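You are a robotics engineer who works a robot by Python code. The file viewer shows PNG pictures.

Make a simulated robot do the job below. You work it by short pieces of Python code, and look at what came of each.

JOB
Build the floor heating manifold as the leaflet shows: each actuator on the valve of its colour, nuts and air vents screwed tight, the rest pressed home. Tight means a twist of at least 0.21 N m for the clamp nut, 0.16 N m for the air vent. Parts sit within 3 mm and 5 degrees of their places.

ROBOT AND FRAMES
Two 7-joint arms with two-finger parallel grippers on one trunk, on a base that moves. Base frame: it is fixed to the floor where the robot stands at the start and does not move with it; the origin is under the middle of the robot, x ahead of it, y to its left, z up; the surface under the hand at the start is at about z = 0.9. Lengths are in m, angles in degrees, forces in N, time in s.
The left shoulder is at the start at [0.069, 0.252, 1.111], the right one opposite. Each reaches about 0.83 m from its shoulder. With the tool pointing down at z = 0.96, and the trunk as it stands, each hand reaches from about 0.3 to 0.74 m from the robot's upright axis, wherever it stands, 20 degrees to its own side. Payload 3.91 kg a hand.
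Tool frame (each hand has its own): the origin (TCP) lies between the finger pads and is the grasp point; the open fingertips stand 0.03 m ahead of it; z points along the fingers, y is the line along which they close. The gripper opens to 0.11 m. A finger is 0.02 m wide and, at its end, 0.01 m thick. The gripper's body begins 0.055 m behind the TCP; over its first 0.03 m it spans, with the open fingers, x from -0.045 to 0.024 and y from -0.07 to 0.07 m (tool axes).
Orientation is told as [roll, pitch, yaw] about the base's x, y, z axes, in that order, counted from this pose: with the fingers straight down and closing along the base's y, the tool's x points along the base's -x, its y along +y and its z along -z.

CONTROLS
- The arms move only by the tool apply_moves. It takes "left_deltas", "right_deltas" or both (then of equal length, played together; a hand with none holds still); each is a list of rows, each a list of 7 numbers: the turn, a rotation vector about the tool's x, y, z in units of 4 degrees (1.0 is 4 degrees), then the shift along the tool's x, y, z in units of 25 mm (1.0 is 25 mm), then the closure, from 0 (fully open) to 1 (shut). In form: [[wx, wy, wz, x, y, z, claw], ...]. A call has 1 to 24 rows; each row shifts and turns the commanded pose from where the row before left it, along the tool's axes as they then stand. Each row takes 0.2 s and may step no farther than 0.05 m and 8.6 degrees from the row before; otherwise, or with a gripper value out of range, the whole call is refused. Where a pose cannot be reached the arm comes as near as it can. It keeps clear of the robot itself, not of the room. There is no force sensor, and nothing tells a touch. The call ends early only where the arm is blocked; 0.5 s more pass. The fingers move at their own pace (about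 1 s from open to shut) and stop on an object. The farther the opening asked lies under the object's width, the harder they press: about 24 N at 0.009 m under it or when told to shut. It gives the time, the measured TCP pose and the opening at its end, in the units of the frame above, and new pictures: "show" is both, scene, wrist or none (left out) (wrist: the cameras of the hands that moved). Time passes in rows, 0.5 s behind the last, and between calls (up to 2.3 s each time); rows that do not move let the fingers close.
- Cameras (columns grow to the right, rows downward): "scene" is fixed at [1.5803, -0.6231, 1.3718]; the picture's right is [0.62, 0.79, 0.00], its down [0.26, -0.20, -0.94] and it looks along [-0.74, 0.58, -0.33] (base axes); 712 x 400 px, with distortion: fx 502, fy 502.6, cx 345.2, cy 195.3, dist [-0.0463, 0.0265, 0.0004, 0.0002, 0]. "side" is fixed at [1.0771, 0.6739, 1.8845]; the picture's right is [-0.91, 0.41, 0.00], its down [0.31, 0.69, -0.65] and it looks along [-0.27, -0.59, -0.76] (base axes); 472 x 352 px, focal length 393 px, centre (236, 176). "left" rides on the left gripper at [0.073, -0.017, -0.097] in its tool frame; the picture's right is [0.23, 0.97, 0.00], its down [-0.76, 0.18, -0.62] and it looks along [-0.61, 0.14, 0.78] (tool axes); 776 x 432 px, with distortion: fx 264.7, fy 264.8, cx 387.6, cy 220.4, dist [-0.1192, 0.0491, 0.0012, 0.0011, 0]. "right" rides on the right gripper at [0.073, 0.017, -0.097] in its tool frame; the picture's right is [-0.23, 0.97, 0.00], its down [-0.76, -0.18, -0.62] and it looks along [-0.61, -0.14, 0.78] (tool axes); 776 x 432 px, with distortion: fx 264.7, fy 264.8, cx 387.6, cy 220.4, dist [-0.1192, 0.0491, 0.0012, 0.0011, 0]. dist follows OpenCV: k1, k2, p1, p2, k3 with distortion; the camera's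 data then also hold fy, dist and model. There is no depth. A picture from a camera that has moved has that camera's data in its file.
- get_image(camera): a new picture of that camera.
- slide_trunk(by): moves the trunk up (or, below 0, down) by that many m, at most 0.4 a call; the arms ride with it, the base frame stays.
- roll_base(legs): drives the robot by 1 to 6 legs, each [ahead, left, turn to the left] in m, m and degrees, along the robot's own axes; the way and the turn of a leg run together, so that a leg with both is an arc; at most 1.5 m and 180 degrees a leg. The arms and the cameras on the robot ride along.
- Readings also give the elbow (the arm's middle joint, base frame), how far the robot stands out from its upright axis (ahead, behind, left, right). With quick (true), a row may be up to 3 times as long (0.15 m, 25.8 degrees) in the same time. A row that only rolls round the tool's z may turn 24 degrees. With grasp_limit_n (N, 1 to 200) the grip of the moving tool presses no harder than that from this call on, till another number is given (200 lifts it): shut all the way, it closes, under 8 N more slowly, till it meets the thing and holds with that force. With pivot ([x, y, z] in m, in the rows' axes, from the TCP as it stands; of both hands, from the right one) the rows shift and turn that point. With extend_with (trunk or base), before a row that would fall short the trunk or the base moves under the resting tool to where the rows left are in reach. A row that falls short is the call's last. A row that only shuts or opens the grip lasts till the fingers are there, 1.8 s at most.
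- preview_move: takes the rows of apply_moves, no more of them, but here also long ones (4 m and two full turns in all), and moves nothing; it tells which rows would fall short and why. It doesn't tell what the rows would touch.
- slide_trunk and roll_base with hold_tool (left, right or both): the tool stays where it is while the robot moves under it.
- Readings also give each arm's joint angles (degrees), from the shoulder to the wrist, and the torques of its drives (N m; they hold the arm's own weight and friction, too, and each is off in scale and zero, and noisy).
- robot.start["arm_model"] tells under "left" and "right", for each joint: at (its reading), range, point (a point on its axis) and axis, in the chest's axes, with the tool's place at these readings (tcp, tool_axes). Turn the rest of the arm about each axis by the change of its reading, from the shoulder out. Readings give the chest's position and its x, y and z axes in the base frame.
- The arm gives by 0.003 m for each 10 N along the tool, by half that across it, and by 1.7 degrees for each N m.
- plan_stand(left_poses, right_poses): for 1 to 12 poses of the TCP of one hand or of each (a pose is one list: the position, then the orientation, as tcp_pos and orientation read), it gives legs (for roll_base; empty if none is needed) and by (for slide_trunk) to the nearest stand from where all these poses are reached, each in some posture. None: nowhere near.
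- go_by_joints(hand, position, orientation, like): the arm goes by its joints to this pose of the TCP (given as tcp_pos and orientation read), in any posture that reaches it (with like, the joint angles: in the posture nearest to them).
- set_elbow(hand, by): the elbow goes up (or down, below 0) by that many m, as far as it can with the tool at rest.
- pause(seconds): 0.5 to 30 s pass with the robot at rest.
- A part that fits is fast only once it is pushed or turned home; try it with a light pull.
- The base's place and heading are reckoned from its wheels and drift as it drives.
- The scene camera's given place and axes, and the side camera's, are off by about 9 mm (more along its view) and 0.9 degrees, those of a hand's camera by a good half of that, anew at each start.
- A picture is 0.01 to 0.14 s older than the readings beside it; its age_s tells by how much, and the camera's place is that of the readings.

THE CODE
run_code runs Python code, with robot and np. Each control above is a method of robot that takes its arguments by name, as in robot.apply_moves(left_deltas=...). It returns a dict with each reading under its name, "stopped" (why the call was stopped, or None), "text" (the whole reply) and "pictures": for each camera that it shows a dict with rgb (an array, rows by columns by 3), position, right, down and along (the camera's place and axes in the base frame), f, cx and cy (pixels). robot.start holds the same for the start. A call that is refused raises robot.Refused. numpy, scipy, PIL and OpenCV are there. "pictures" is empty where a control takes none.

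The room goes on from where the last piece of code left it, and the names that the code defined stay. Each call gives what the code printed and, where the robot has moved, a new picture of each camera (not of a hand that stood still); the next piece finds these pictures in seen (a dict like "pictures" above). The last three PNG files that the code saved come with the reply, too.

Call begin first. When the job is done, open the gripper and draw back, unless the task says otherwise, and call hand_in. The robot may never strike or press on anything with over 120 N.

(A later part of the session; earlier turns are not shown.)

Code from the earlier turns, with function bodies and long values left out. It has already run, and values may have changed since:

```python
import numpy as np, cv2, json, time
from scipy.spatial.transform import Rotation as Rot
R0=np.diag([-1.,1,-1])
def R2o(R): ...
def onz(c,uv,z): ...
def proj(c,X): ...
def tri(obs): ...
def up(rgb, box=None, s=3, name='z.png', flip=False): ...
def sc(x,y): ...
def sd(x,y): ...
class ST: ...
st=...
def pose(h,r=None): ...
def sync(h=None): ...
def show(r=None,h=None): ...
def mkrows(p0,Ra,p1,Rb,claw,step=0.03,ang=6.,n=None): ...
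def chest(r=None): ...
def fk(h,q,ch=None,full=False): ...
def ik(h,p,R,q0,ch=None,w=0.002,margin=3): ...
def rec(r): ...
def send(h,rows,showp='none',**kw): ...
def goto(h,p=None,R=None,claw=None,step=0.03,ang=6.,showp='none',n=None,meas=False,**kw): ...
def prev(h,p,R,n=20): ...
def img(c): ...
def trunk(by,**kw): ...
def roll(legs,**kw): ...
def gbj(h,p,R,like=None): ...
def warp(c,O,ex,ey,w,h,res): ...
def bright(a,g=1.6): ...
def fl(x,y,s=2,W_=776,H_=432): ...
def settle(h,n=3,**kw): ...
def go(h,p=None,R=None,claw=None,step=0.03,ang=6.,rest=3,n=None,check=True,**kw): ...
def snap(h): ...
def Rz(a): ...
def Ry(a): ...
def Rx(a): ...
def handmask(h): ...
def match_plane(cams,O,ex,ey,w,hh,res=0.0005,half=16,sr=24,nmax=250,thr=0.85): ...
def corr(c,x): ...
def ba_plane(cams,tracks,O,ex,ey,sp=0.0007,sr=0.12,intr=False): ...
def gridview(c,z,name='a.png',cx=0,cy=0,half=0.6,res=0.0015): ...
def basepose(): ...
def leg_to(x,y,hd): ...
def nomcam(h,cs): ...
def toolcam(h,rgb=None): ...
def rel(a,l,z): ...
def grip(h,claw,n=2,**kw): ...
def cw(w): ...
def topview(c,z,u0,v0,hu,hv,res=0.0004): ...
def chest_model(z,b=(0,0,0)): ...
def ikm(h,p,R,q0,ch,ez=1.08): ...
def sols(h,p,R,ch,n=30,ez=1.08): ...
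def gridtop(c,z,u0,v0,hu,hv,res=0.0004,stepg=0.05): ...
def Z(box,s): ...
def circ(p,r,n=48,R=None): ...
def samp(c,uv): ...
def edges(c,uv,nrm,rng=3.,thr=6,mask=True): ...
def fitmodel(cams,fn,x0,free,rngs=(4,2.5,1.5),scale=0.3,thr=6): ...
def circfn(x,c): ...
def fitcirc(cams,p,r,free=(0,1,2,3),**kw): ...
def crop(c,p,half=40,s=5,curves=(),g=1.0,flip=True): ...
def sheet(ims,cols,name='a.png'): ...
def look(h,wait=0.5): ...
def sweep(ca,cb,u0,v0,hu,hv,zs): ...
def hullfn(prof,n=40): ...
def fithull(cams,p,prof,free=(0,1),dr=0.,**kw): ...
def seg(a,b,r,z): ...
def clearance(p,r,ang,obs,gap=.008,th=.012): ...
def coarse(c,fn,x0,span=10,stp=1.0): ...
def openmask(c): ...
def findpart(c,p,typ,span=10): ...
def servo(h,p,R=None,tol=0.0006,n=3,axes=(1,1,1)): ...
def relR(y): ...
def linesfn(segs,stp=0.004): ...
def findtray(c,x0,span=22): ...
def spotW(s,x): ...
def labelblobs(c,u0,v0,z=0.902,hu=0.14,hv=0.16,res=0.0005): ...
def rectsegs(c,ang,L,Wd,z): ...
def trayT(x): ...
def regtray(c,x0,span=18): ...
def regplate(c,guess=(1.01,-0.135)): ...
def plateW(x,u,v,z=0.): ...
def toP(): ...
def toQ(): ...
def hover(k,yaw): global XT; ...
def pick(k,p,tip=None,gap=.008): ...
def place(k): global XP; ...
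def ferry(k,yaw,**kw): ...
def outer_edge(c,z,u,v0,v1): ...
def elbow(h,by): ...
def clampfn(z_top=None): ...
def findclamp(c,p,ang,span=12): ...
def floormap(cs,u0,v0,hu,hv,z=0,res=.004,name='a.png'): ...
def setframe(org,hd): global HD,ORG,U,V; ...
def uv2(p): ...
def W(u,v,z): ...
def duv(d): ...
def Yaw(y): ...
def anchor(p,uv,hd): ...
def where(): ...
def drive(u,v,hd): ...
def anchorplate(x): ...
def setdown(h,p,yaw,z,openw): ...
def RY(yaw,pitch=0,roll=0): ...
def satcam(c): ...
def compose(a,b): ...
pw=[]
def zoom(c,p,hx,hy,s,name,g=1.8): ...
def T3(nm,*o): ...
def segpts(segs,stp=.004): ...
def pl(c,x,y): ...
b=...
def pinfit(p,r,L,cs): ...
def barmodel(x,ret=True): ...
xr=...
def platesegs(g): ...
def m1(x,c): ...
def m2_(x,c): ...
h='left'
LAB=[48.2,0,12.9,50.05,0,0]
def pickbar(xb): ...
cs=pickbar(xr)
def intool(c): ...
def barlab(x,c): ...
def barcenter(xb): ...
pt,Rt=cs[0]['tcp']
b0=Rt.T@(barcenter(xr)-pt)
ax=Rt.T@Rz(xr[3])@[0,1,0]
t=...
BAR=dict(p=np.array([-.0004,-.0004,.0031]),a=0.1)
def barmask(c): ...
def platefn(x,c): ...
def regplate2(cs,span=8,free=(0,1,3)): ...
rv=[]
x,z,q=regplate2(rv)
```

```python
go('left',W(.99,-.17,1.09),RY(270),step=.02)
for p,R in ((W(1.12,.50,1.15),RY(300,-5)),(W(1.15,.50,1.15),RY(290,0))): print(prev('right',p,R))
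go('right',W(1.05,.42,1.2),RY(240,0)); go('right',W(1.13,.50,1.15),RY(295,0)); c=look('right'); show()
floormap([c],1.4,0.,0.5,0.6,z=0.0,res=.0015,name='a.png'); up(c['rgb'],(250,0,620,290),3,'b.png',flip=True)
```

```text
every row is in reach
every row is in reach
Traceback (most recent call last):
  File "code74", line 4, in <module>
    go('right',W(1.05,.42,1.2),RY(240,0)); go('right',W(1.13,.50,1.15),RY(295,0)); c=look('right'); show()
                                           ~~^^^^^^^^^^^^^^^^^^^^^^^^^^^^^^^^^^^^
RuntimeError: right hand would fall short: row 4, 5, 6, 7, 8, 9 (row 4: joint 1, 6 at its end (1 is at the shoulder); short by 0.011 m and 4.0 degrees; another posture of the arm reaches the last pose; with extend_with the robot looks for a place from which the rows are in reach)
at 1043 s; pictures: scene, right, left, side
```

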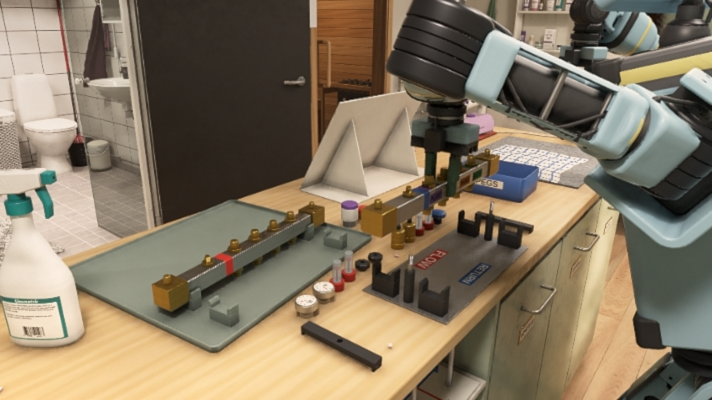

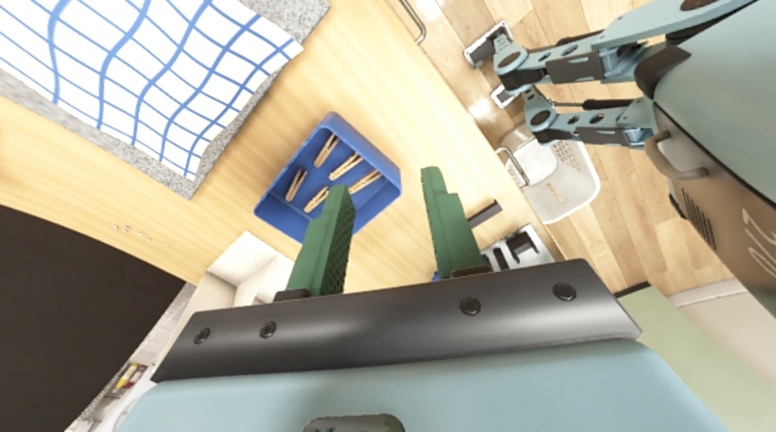

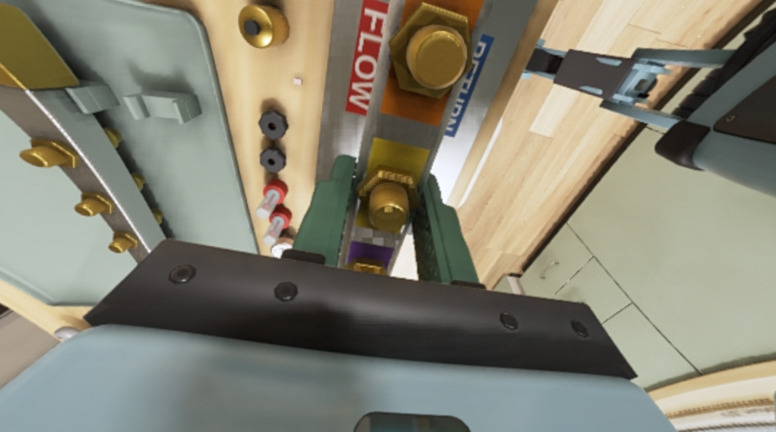

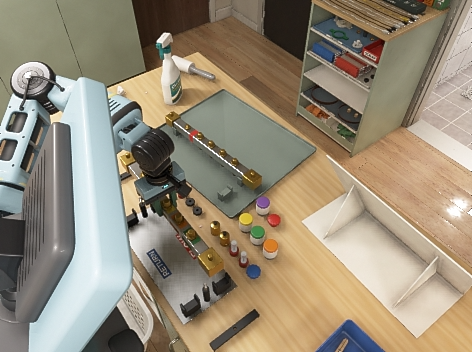

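```python
c=look('right'); floormap([c],1.4,0.,0.4,0.5,z=0.0,res=.001,name='a.png'); up(c['rgb'],(440,0,680,230),4.5,'b.png',flip=True); print(where()); print(st.r['text'])
```

```text
[   1.3685    0.0288 -179.1949]
t: 1043.1
left_tcp_pos: [1.0868, 0.074, 1.09]
left_orientation: [0.0, 0.3, -71.1]
left_gripper_width: 0.0315
left_joint angles: [139.5, 45.6, -114.0, 123.4, 108.3, -78.0, 160.6]
left_joint torques: [16.92, -2.53, 9.14, -2.59, 0.0, 0.06, -0.24]
left_elbow: [1.295, -0.1456, 1.3339]
right_tcp_pos: [0.9565, 0.6511, 1.2021]
right_orientation: [0.1, 0.0, -101.2]
right_gripper_width: 0.0403
right_joint angles: [130.0, 81.4, -78.0, 123.3, 113.2, -115.7, -11.7]
right_joint torques: [5.53, -5.9, 4.03, -1.9, -0.03, 0.1, -0.15]
right_elbow: [1.0887, 0.8862, 1.2454]
trunk travel left (down, up): [-0.465, 0.049]
robot x, y, heading: [1.3833, 0.3839, -160.4]
stands out: [0.441, 0.28, 0.545, 0.645]
chest position: [1.3653, 0.3761, 1.218]
chest axes: [[-0.8971, -0.3186, -0.306], [0.3347, -0.9423, -0.0002], [-0.2883, -0.1026, 0.952]]
at 1043 s; pictures: scene, side, a.png, b.png
```

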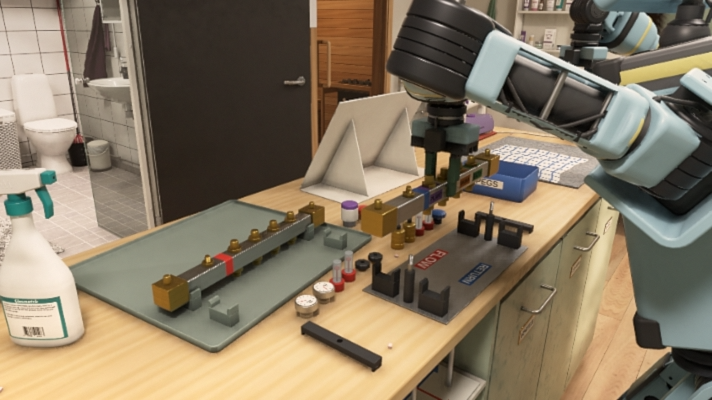

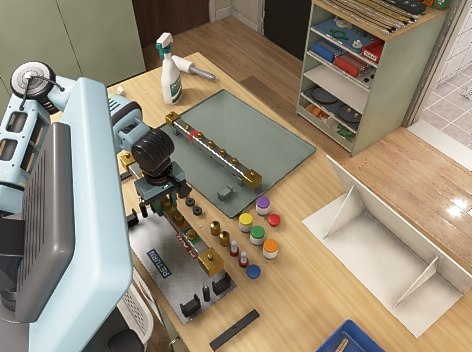

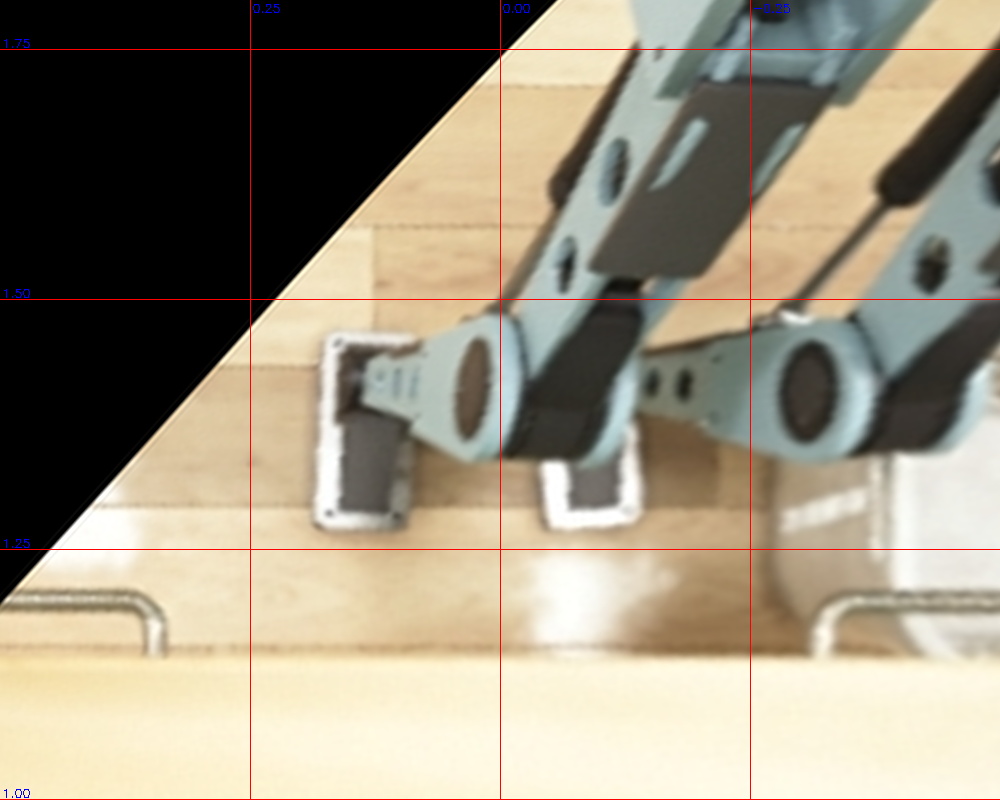

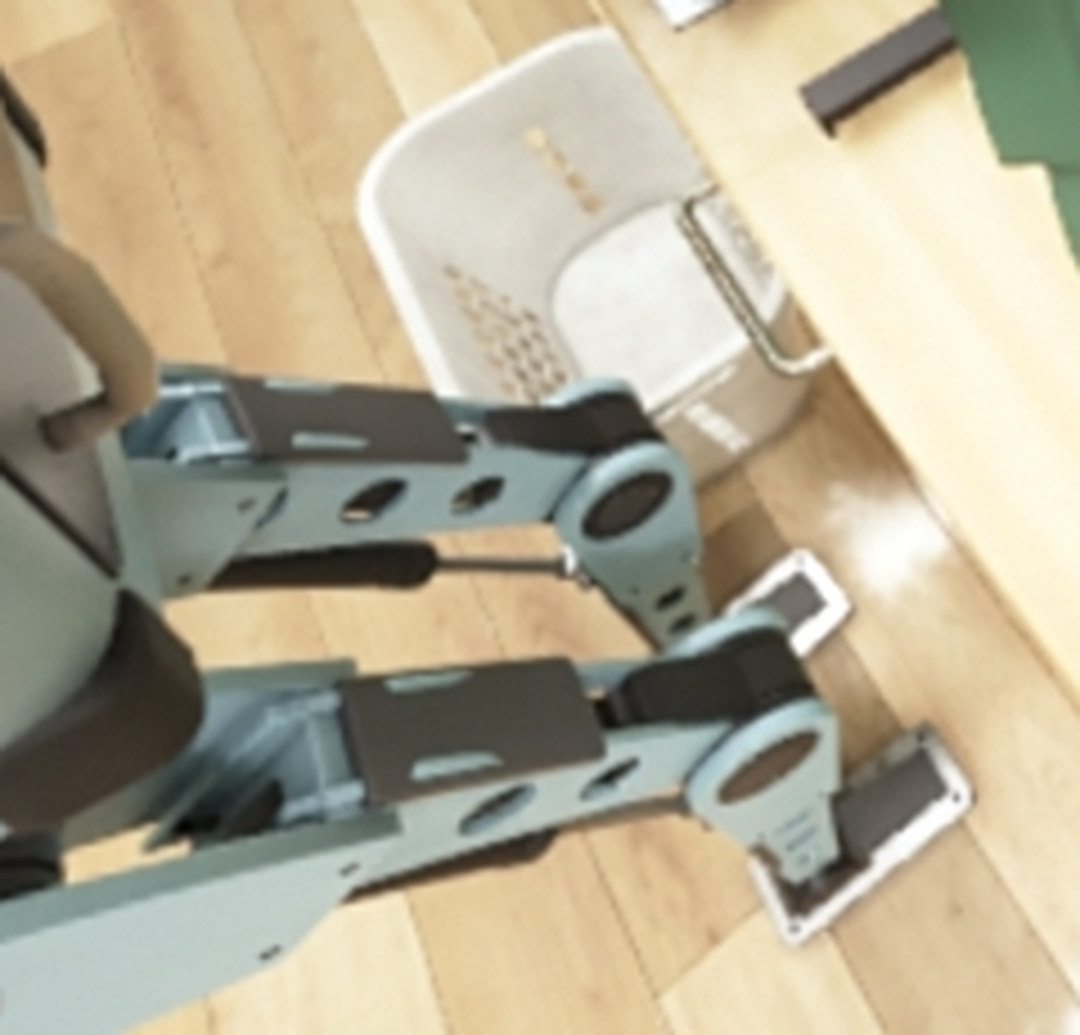

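```python
go('right',W(1.0,.30,1.25),RY(180))
r=roll([[-0.04,-0.05,0.]]); print(where()); print(r['text'][:300])
```

```text
[   1.4075    0.0807 -179.4949]
t: 1047.5
left_tcp_pos: [1.1072, 0.1324, 1.0871]
left_orientation: [0.3, 0.4, -71.4]
left_gripper_width: 0.0315
left_joint angles: [133.2, 45.4, -113.6, 122.1, 105.5, -77.5, 160.3]
left_joint torques: [18.36, -2.69, 10.18, -1.26, 0.28, 0.3, -0.21]
left_elbow: [1.3195, -0.0799, 1.3381]
right_tcp_pos:
at 1048 s; pictures: scene, right, left, side
```

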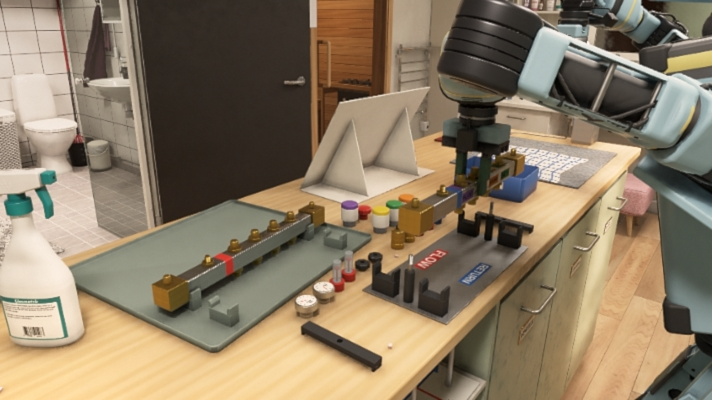

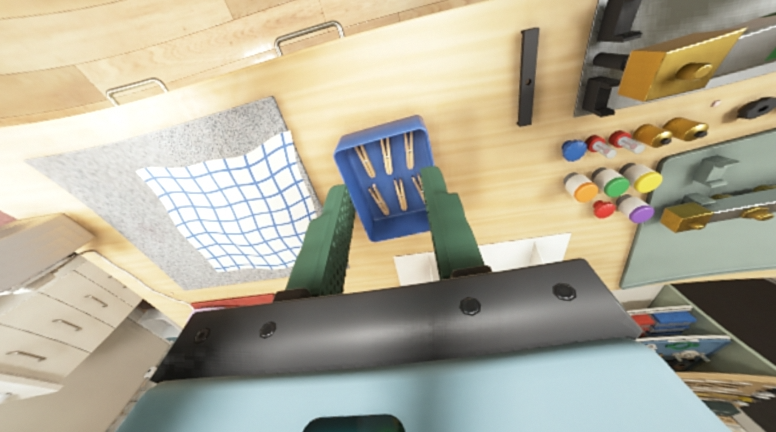

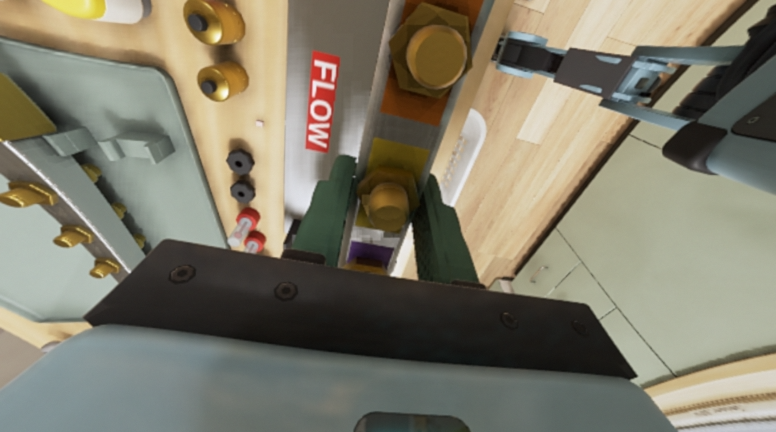

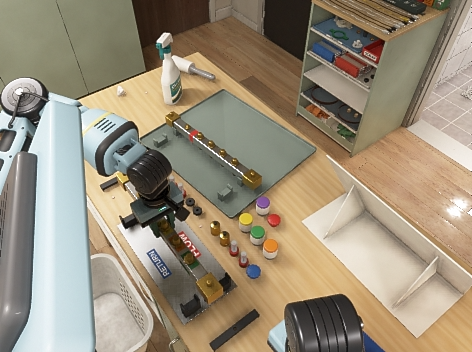

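```python
go(h,W(.98,-.17,1.09),RY(270),step=.02)
roll([leg_to(*W(1.47,.085,0)[:2],basepose()[2])]); print(where())
rv=[]
for u,v in ((.955,-.19),(1.06,-.18),(1.06,-.135)):
    go(h,W(u,v,1.07),RY(270),step=.02); rv.append(barmask(look(h))); print(regplate2([rv[-1]]),rv[-1]['q'])
x,z,q=regplate2(rv); print(x,q); anchorplate(x)
t=intool(rv[-1]); print(fitmodel([t],barlab,np.r_[BAR['p']*1000,0,11.6],(0,1,2,3,4),rngs=(2.5,1.5)))
for p,R in ((W(1.10,.14,1.03),RY(215,-35)),(W(1.058,.17,1.03),RY(270,-35)),(W(.94,.12,1.03),RY(320,-35))): print(prev('right',p,R))
```

```text
[   1.4719    0.0851 -179.2949]
(array([ 1.0098, -0.135 , -0.0073]), np.float64(903.2), (28, 0.08)) [128.7, 44.3, -112.0, 93.3, 104.6, -82.4, 134.8]
(array([ 1.0091, -0.1346, -0.1299]), np.float64(903.2), (29, 0.08)) [132.9, 55.1, -112.0, 118.6, 102.2, -82.6, 149.5]
(array([ 1.0094, -0.1353, -0.008 ]), np.float64(903.2), (48, 0.1)) [135.3, 48.2, -112.0, 119.4, 104.6, -80.2, 156.2]
[ 1.0093 -0.1351  0.0793] (103, 0.2)
re-anchored [-0.68 -0.12  0.08] base [   1.4731    0.0846 -179.3742]
(array([ 0.1048, -0.5972,  2.2195,  0.0243, 11.4209]), (119, 0.17))
every row is in reach
every row is in reach
every row is in reach
at 1058 s; pictures: scene, right, left, side
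```

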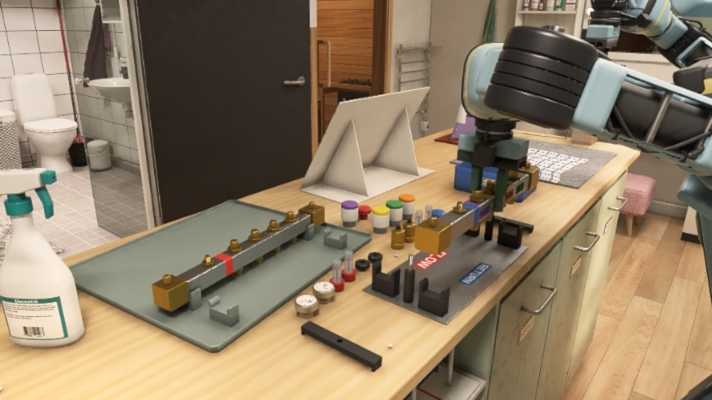

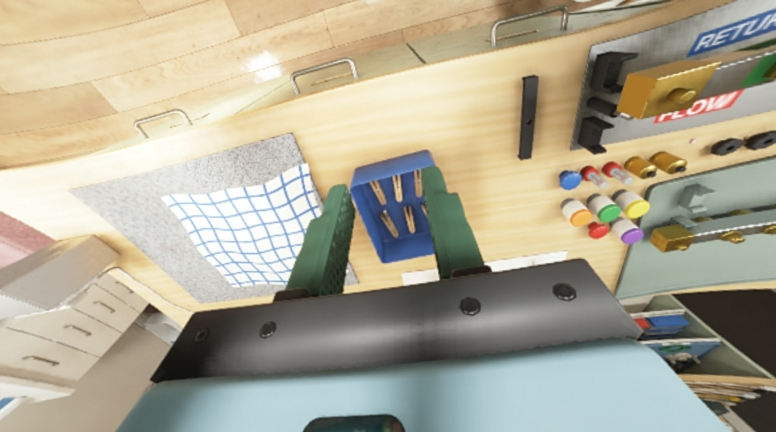

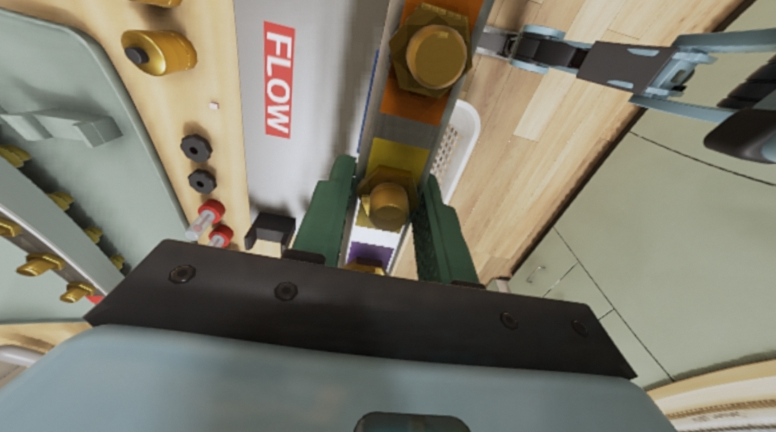

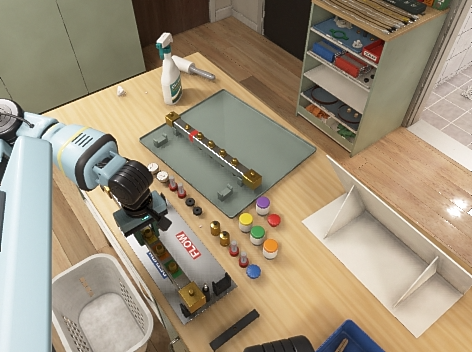

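```python
BAR=dict(p=np.array([-.0002,-.0005,.0028]),a=0.05)
def servo6(h,p,R,tol=.0005,atol=.12,n=4,axes=(1,1,1)):
    for i in range(n):
        c=look(h); e=(np.array(p)-c['tcp'][0])*axes; er=Rot.from_matrix(R@c['tcp'][1].T).as_rotvec()
        if np.linalg.norm(e)<tol and np.degrees(np.linalg.norm(er))<atol: break
        if i==n-1: break
        g=.8; go(h,st.cmd[h][0]+g*e,Rot.from_rotvec(g*er).as_matrix()@st.cmd[h][1],check=False,rest=1)
    return c,np.round(duv(e)*1000,2),np.round(np.degrees(er),2)
def bartarget(u,ztop):
    R=RY(270)@Rz(-BAR['a']); return W(u,-.135,ztop)-R@BAR['p'],R
p,R=bartarget(1.0582,.993); go(h,p+[0,0,.02],R,step=.015); print(servo6(h,p+[0,0,.02],R,n=3)[1:]); go(h,st.cmd[h][0]-[0,0,.02],step=.006,check=False)
c,e,er=servo6(h,p,R); print(e,er,st.r['left_joint torques'])
go('right',W(1.05,.14,1.16),RY(180),claw=0.); go('right',W(1.07,.059,1.085),RY(180,-3)); cr=look('right'); print(uv2(cr['position']),cr['position'][2])
up(bright(cr['rgb'],1.3),(300,20,480,140),7,'a.png',flip=True)
```

```text
(array([ 0.68,  0.04, -1.42]), array([-0.08, -0.  ,  0.03]))
[0.12 0.14 0.11] [-0.08  0.03  0.05] [18.55, -1.54, 9.43, -0.19, 0.0, 0.01, -0.19]
[1.1564 0.0425] 1.17814868847673
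at 1071 s; pictures: scene, right, left, side, a.png
```

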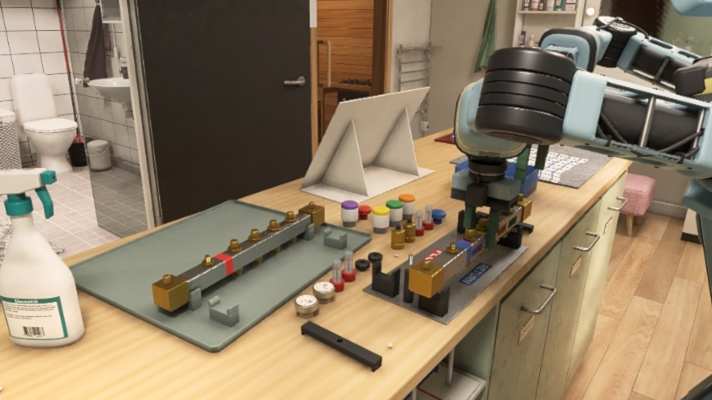

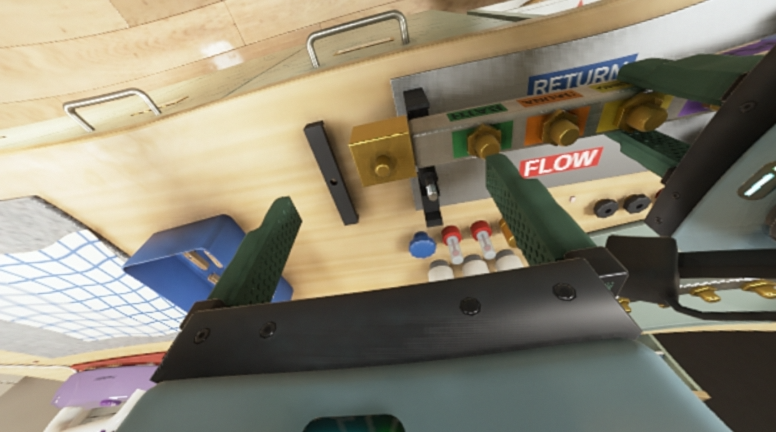

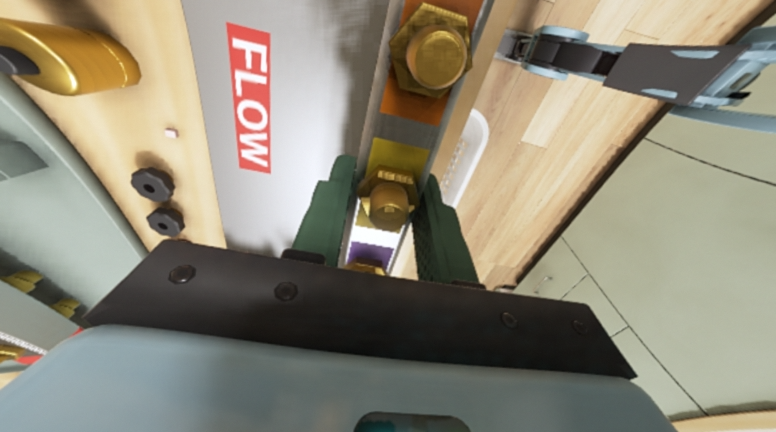

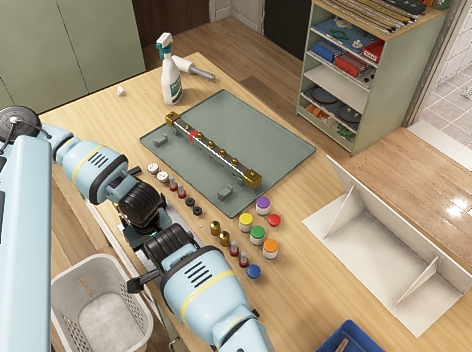

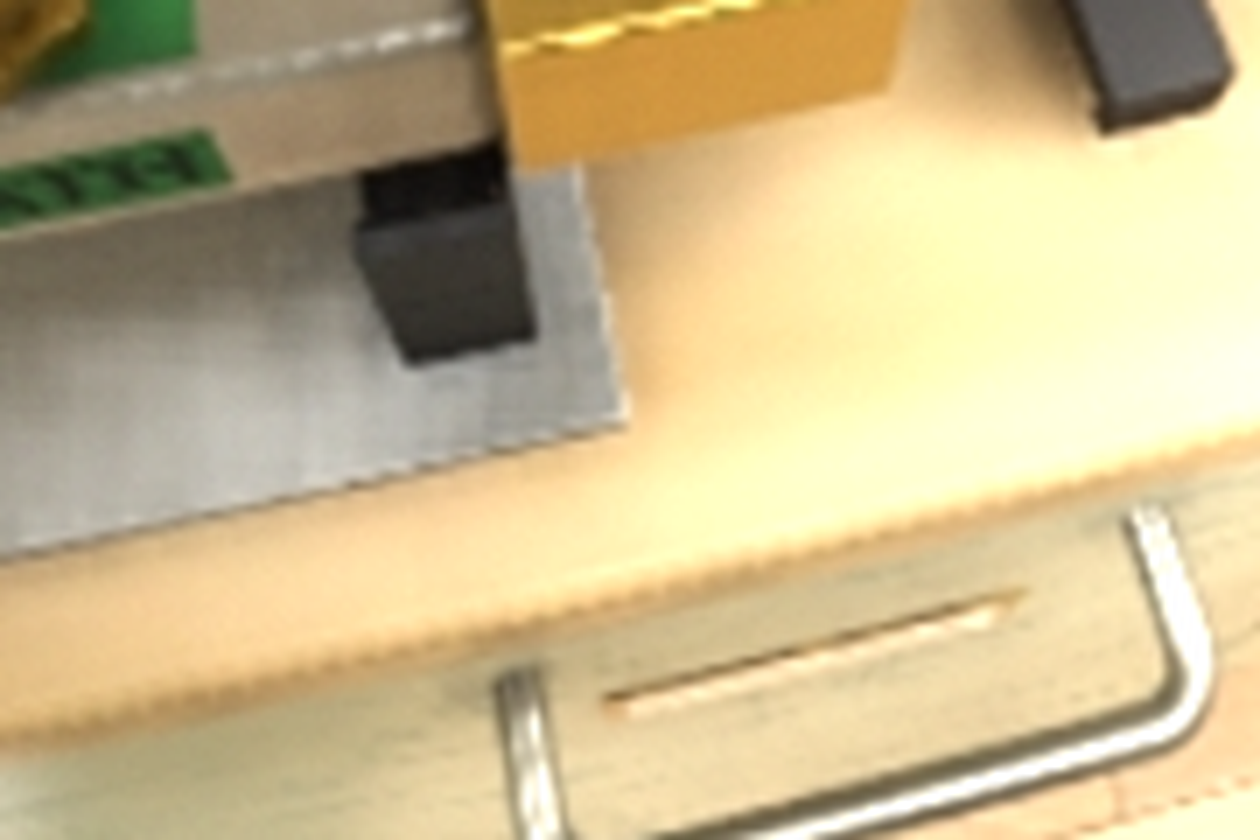

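```python
lib13=r'''
def tq(h,n=1):
    T=[np.array(st.r[h+'_joint torques'])]
    for i in range(n-1): rec(robot.pause(seconds=.5)); T.append(np.array(st.r[h+'_joint torques']))
    return np.mean(T,0)
def wrench(h,dt):
    """force (u,v,z) on the tool from a change of the drive torques"""
    p,R,pts,ax=fk(h,st.r[h+'_joint angles'],full=True); Jv=np.cross(ax,p-pts); wgt=np.array([1/.5,1/.5,1/.3,1/.3,1/.08,1/.08,1/.03])
    F=np.linalg.lstsq(Jv*wgt[:,None],-np.array(dt)*wgt,rcond=None)[0]; return duv(F)
def descend(h,steps,stopF=None,claw=None,verbose=True,base=None,pics=None):
    out=[]; t0=base
    for i,d in enumerate(steps):
        go(h,st.cmd[h][0]-[0,0,d],check=False,rest=0,step=.003); c=look(h); t=tq(h)
        if t0 is None: t0=t; st.e0=c['tcp'][0]-st.cmd[h][0]
        F=wrench(h,t-t0); e=duv(c['tcp'][0]-st.cmd[h][0]-st.e0)*1000; out.append((c,F,e))
        if verbose: print('cmd %.1f z %.1f'%(st.cmd[h][0][2]*1000,c['tcp'][0][2]*1000),'uv',np.round((uv2(c['tcp'][0])-[1.01,-.135])*1000,1),'defl',np.round(e,1),'F',np.round(F,1),'t7 %.2f'%t[6],'w',c['w'])
        if stopF and max(F[2],e[2]*3.3-2)>stopF: break
    st.t0=t0
    return out
'''
open('lib13.py','w').write(lib13); exec(lib13)
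o=descend(h,[.002,.003,.003,.003,.003,.004,.004,.003,.003,.002,.002],stopF=9)
cr=look('right'); up(bright(cr['rgb'],1.3),(330,60,450,190),6,'a.png',flip=True)
```

```text
cmd 992.8 z 994.1 uv [48.  1.] defl [0. 0. 0.] F [0. 0. 0.] t7 -0.16 w 0.0315
cmd 989.8 z 990.5 uv [47.7  1.2] defl [-0.3  0.2 -0.6] F [-0.1 -0.4  0.3] t7 -0.16 w 0.0315
cmd 986.8 z 987.8 uv [48.7  0.5] defl [ 0.7 -0.5 -0.3] F [ 0.3 -0.4  1.2] t7 -0.19 w 0.0315
cmd 983.8 z 984.9 uv [49.1  0. ] defl [ 1.1 -1.  -0.2] F [-0.5 -0.3  0.2] t7 -0.19 w 0.0315
cmd 980.8 z 980.5 uv [48.7  1. ] defl [ 0.6 -0.  -1.6] F [-2.  -0.4  0.5] t7 0.09 w 0.0315
cmd 976.8 z 977.3 uv [47.4  0.9] defl [-0.6 -0.2 -0.8] F [-1.7 -0.5  1. ] t7 0.07 w 0.0315
cmd 972.8 z 973.1 uv [47.9  0.6] defl [-0.2 -0.5 -1. ] F [-1.8 -0.4 -0.2] t7 0.05 w 0.0315
cmd 969.8 z 970.1 uv [48.  1.] defl [-0.  -0.1 -0.9] F [-1.9 -0.1  0.5] t7 0.11 w 0.0315
cmd 966.8 z 968.8 uv [48.5  1.3] defl [0.5 0.3 0.7] F [-0.6  0.8  5.1] t7 0.02 w 0.0315
cmd 964.8 z 968.8 uv [48.6  1.3] defl [0.6 0.3 2.7] F [-2.8 -1.5  9.1] t7 0.07 w 0.0315
at 1082 s; pictures: scene, left, side, a.png
```

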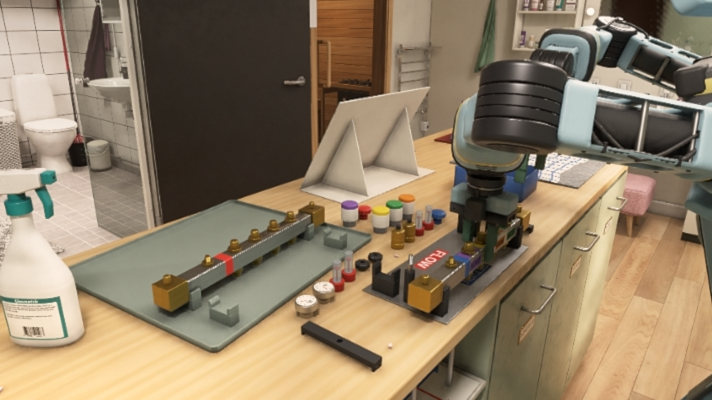

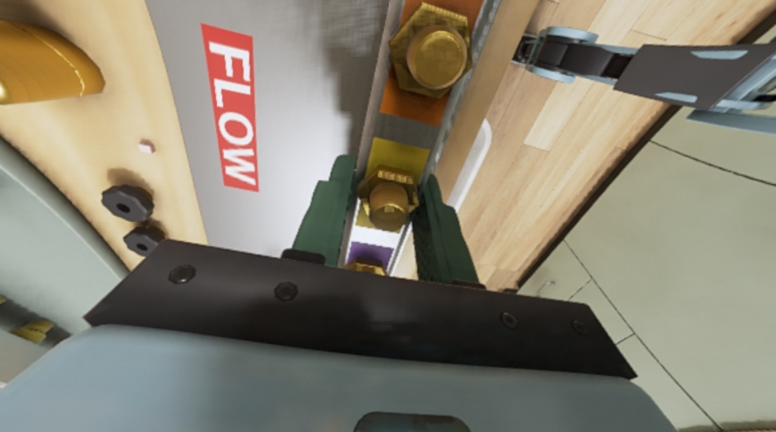

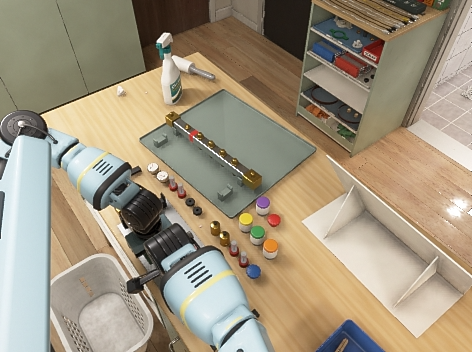

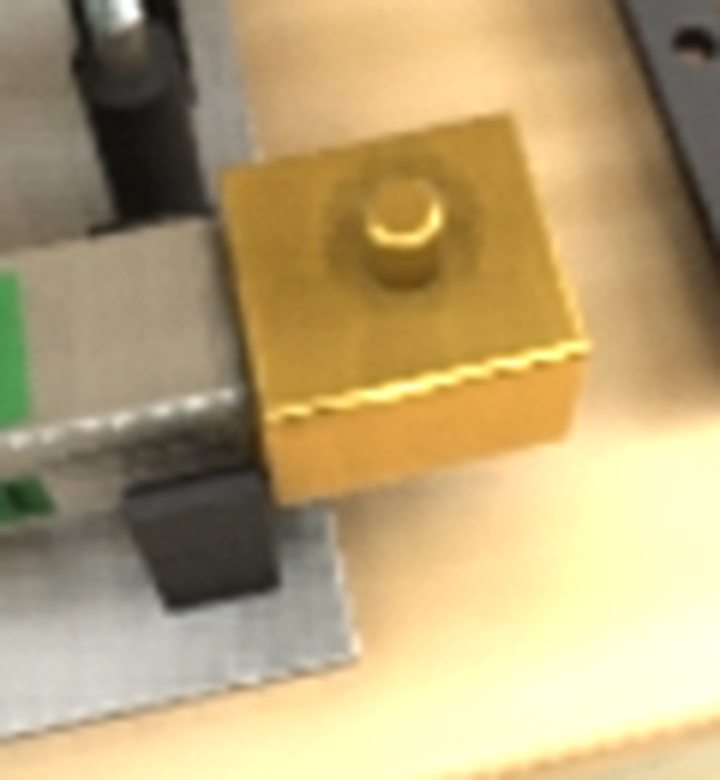

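```python
o2=descend(h,[.0015]*6,stopF=30,base=st.t0)
for c in (o[0][0],o2[-1][0]): print(fitmodel([intool(c)],barlab,np.r_[BAR['p']*1000,0,11.5],(0,1,2,3),rngs=(2.5,1.5)))
cr2=look('right'); sheet([np.array(up(bright(x['rgb'],1.3),(330,60,450,190),6,None,flip=True)) for x in (cr,cr2)],2)
```

```text
cmd 963.3 z 968.6 uv [48.1  1.1] defl [0.1 0.1 4.1] F [-0.7 -0.9 14.1] t7 -0.06 w 0.0315
cmd 961.8 z 968.7 uv [48.3  1.2] defl [0.2 0.1 5.6] F [ 0.7 -2.4 18.9] t7 -0.02 w 0.0315
cmd 960.3 z 968.6 uv [48.4  1.3] defl [0.4 0.3 7. ] F [ 0.9 -2.7 21.3] t7 0.04 w 0.0315
cmd 958.8 z 968.7 uv [48.3  1.3] defl [0.3 0.3 8.6] F [-1.5 -2.6 25.2] t7 -0.04 w 0.0315
cmd 957.3 z 968.7 uv [48.4  1.3] defl [ 0.4  0.3 10.1] F [-1.4 -3.4 28.1] t7 0.07 w 0.0315
(array([-0.1315, -0.5681,  2.925 ,  0.0995, 11.5   ]), (119, 0.16))
(array([-0.1334, -0.5919,  2.8832,  0.1705, 11.5   ]), (119, 0.16))
at 1087 s; pictures: scene, side, a.png
```

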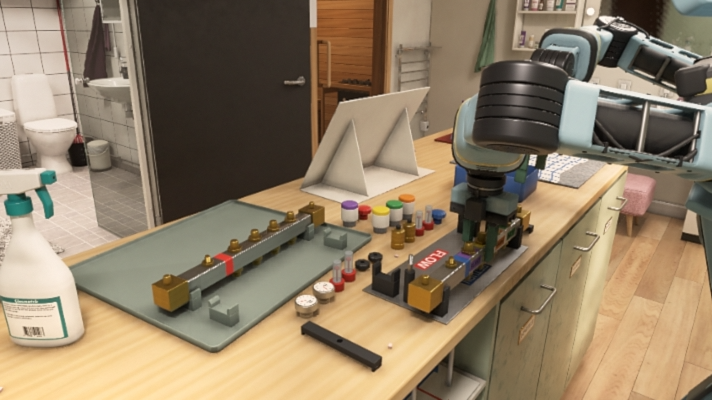

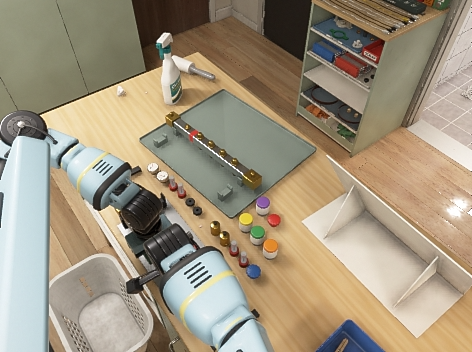

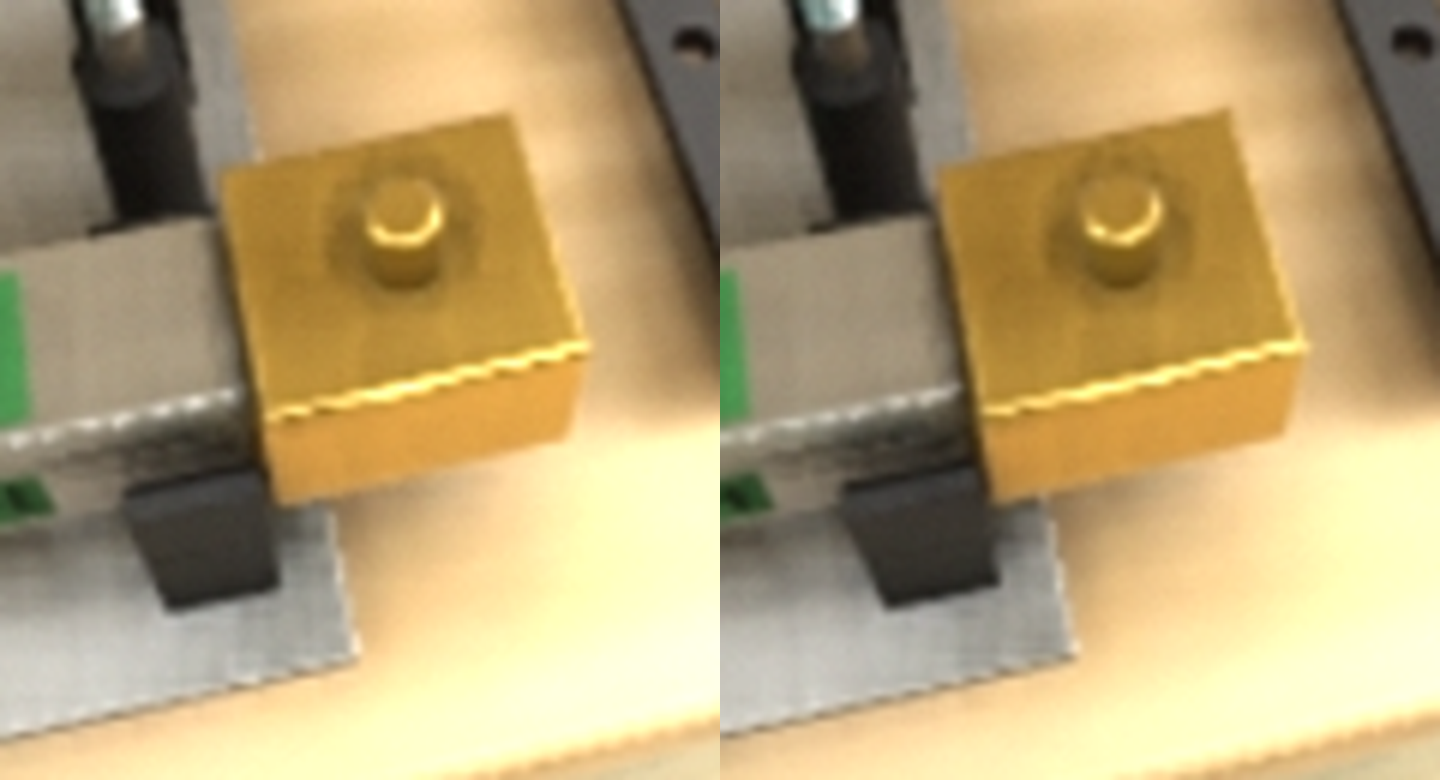

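```python
o3=descend(h,[-.005,-.005,-.002,-.0015,-.0015],base=st.t0)
```

```text
cmd 962.3 z 968.7 uv [49.   1.1] defl [1.  0.1 5.1] F [-2.4 -1.  15.4] t7 0.10 w 0.0315
cmd 967.3 z 969.0 uv [49.6  1.2] defl [1.6 0.2 0.4] F [-3.9  0.6  3.8] t7 0.07 w 0.0315
cmd 969.3 z 970.0 uv [48.2  0.1] defl [ 0.1 -0.9 -0.6] F [-2.7 -0.5  0.8] t7 0.15 w 0.0315
cmd 970.8 z 971.3 uv [48.6  1.4] defl [ 0.6  0.3 -0.7] F [ 0.7 -0.4 -0.7] t7 -0.01 w 0.0315
cmd 972.3 z 972.6 uv [48.8 -0.2] defl [ 0.7 -1.3 -1. ] F [ 0.6 -0.5 -0.1] t7 -0.04 w 0.0315
at 1093 s; pictures: scene, left, side
```

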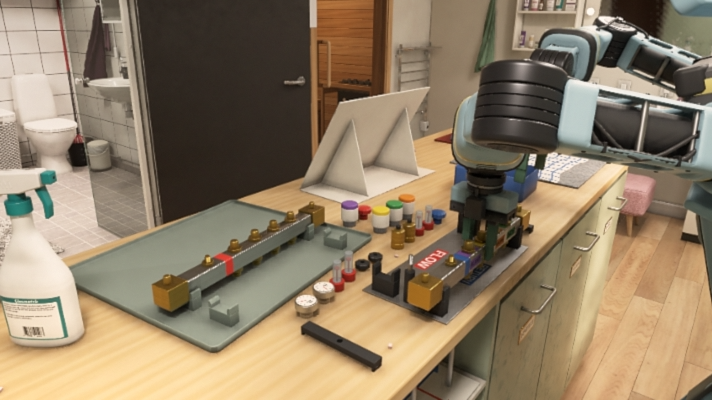

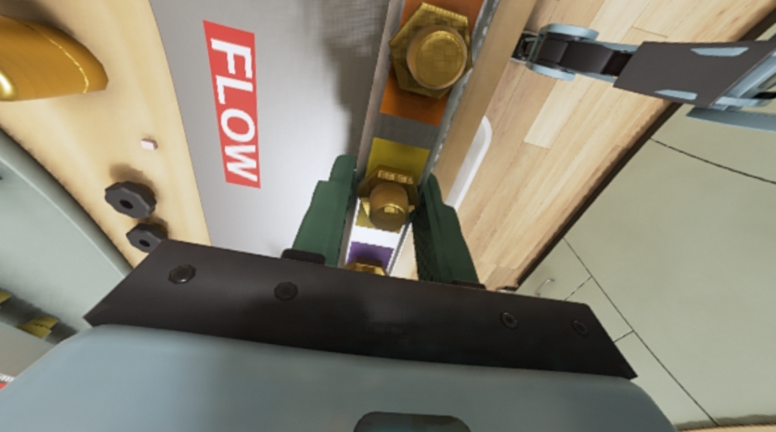

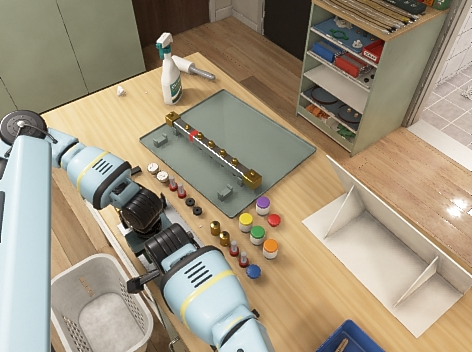

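```python
cur=(ORG.copy(),HD)
for c in (pw[1],pw[2]):
    # front face of the right-hand saddles: base edge and floor edge, in that picture's own frame
    b=regplate2([dict(c,mask=handmask('left'))],span=0)[0] if c is pw[1] else b
    for su in (-.048,.048):
        zs=np.arange(.895,.945,.0001); X=np.array([plateW(b,1.01+su,-.135-.156,z) for z in zs]); g=cv2.GaussianBlur((samp(c,proj(c,X)).mean(1)/255)**2.2*255,(1,0),0,sigmaY=3).ravel(); d=np.gradient(g)
        print('base',zs[:200][np.argmin(d[:200])].round(4),'floor',zs[250:][np.argmax(d[250:])].round(4))
o4=descend(h,[.003,.002,.002,.002],base=st.t0)
go(h,st.cmd[h][0]+[0,0,.003],check=False,rest=1); grip(h,cw(.050)); go(h,st.cmd[h][0]+[0,0,.06],step=.012,check=False); c=look(h)
go('right',W(1.05,.22,1.25),RY(180)); go(h,st.cmd[h][0]+[0,0,.07])
```

```text
base 0.9016 floor 0.9333
base 0.902 floor 0.9342
base 0.8964 floor 0.9305
base 0.8991 floor 0.9314
cmd 969.3 z 969.2 uv [48.6  0.5] defl [ 0.5 -0.5 -1.3] F [-1.6  0.3  0.3] t7 0.08 w 0.0315
cmd 967.3 z 969.1 uv [48.3  1.2] defl [0.2 0.2 0.5] F [ 0.4 -0.2  4.7] t7 0.01 w 0.0315
cmd 965.3 z 969.1 uv [48.1  1.1] defl [0.1 0.1 2.6] F [-1.3  0.1  8.7] t7 -0.06 w 0.0315
cmd 963.3 z 968.9 uv [47.8  1.2] defl [-0.2  0.2  4.3] F [-0.1 -2.9 15.6] t7 0.05 w 0.0315
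at 1104 s; pictures: scene, right, left, side
```

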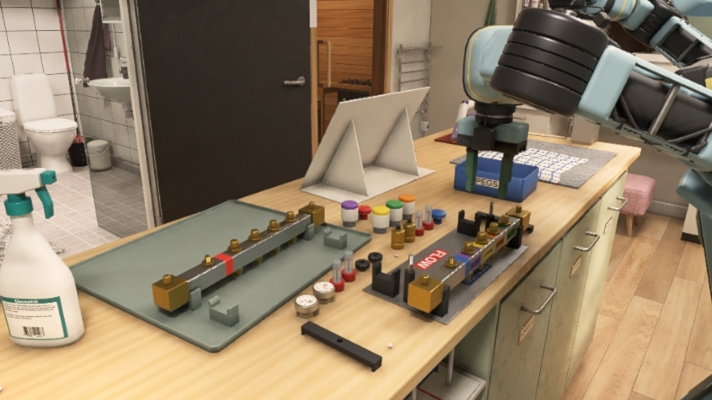

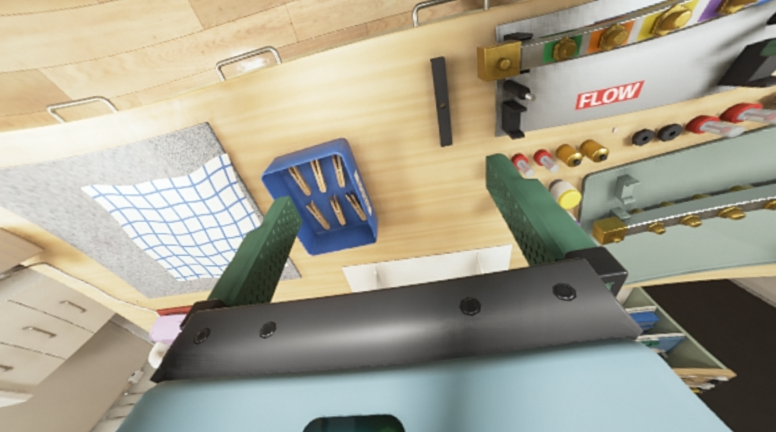

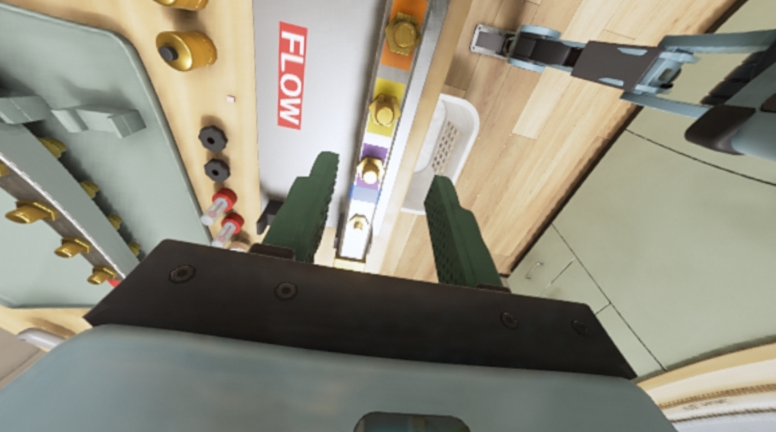

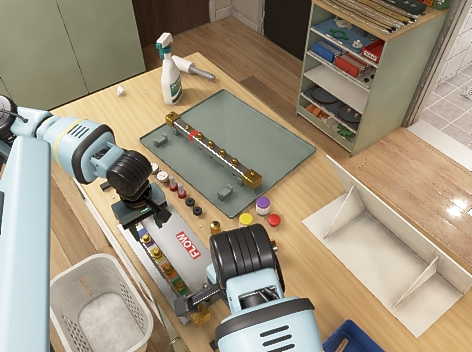

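```python
def plan(h,poses):
    a=robot.plan_stand(**{h+'_poses':[[float(x) for x in np.r_[p,R2o(R)]] for p,R in poses]})
    if a['legs'] is None: return None
    b=basepose().copy()
    for l in a['legs']: b[:2]+=(Rz(b[2])@[l[0],l[1],0])[:2]; b[2]+=l[2]
    return np.round(uv2(b),3),round((b[2]-HD)%360,1),a['by']
print(plan('left',[(W(.709,-.386,.9615),RY(277)),(W(.709,-.386,1.06),RY(277))]))
print(plan('left',[(W(.66,-.386,.9615),RY(277))]), plan('left',[(W(.75,-.45,.9615),RY(277))]))
for (u,v,hd,cz) in ((1.42,.09,150,1.215),(1.41,.09,155,1.215),(1.42,.09,165,1.13),(1.42,.10,140,1.215)):
    b=W(u,v,0); ch=chest_model(cz,(b[0],b[1],HD+hd))
    print(u,v,hd,cz,[(np.round(q),round(m)) for q,m in [ikm('left',W(.709,-.386,z),RY(277),np.array([118,50,-98,60,96,-91,100.]),ch) for z in (.9615,1.07)]])
```

```text
(array([1.474, 0.01 ]), np.float64(120.6), 0.0)
None (array([1.474, 0.01 ]), np.float64(150.6), -0.1)
1.42 0.09 150 1.215 [(array([ 97.,  75., -93.,  39.,  97., -82.,  91.]), 33), (array([ 130.,   74., -118.,   40.,   98.,  -92.,   91.]), 23)]
1.41 0.09 155 1.215 [(array([ 99.,  68., -93.,  38.,  96., -82.,  92.]), 33), (array([ 126.,   67., -118.,   38.,  102.,  -91.,   92.]), 24)]
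1.42 0.09 165 1.13 [(array([ 130.,   52., -118.,   31.,  109.,  -88.,   89.]), 27), (array([ 130.,   42.,  -60.,   11.,   54., -105.,   78.]), -1)]
1.42 0.1 140 1.215 [(array([ 105.,   92., -105.,   45.,  100.,  -80.,   89.]), 35), (array([ 91.,  93., -65.,  46.,  83., -98.,  90.]), 17)]
at 1104 s; pictures: scene, side
```

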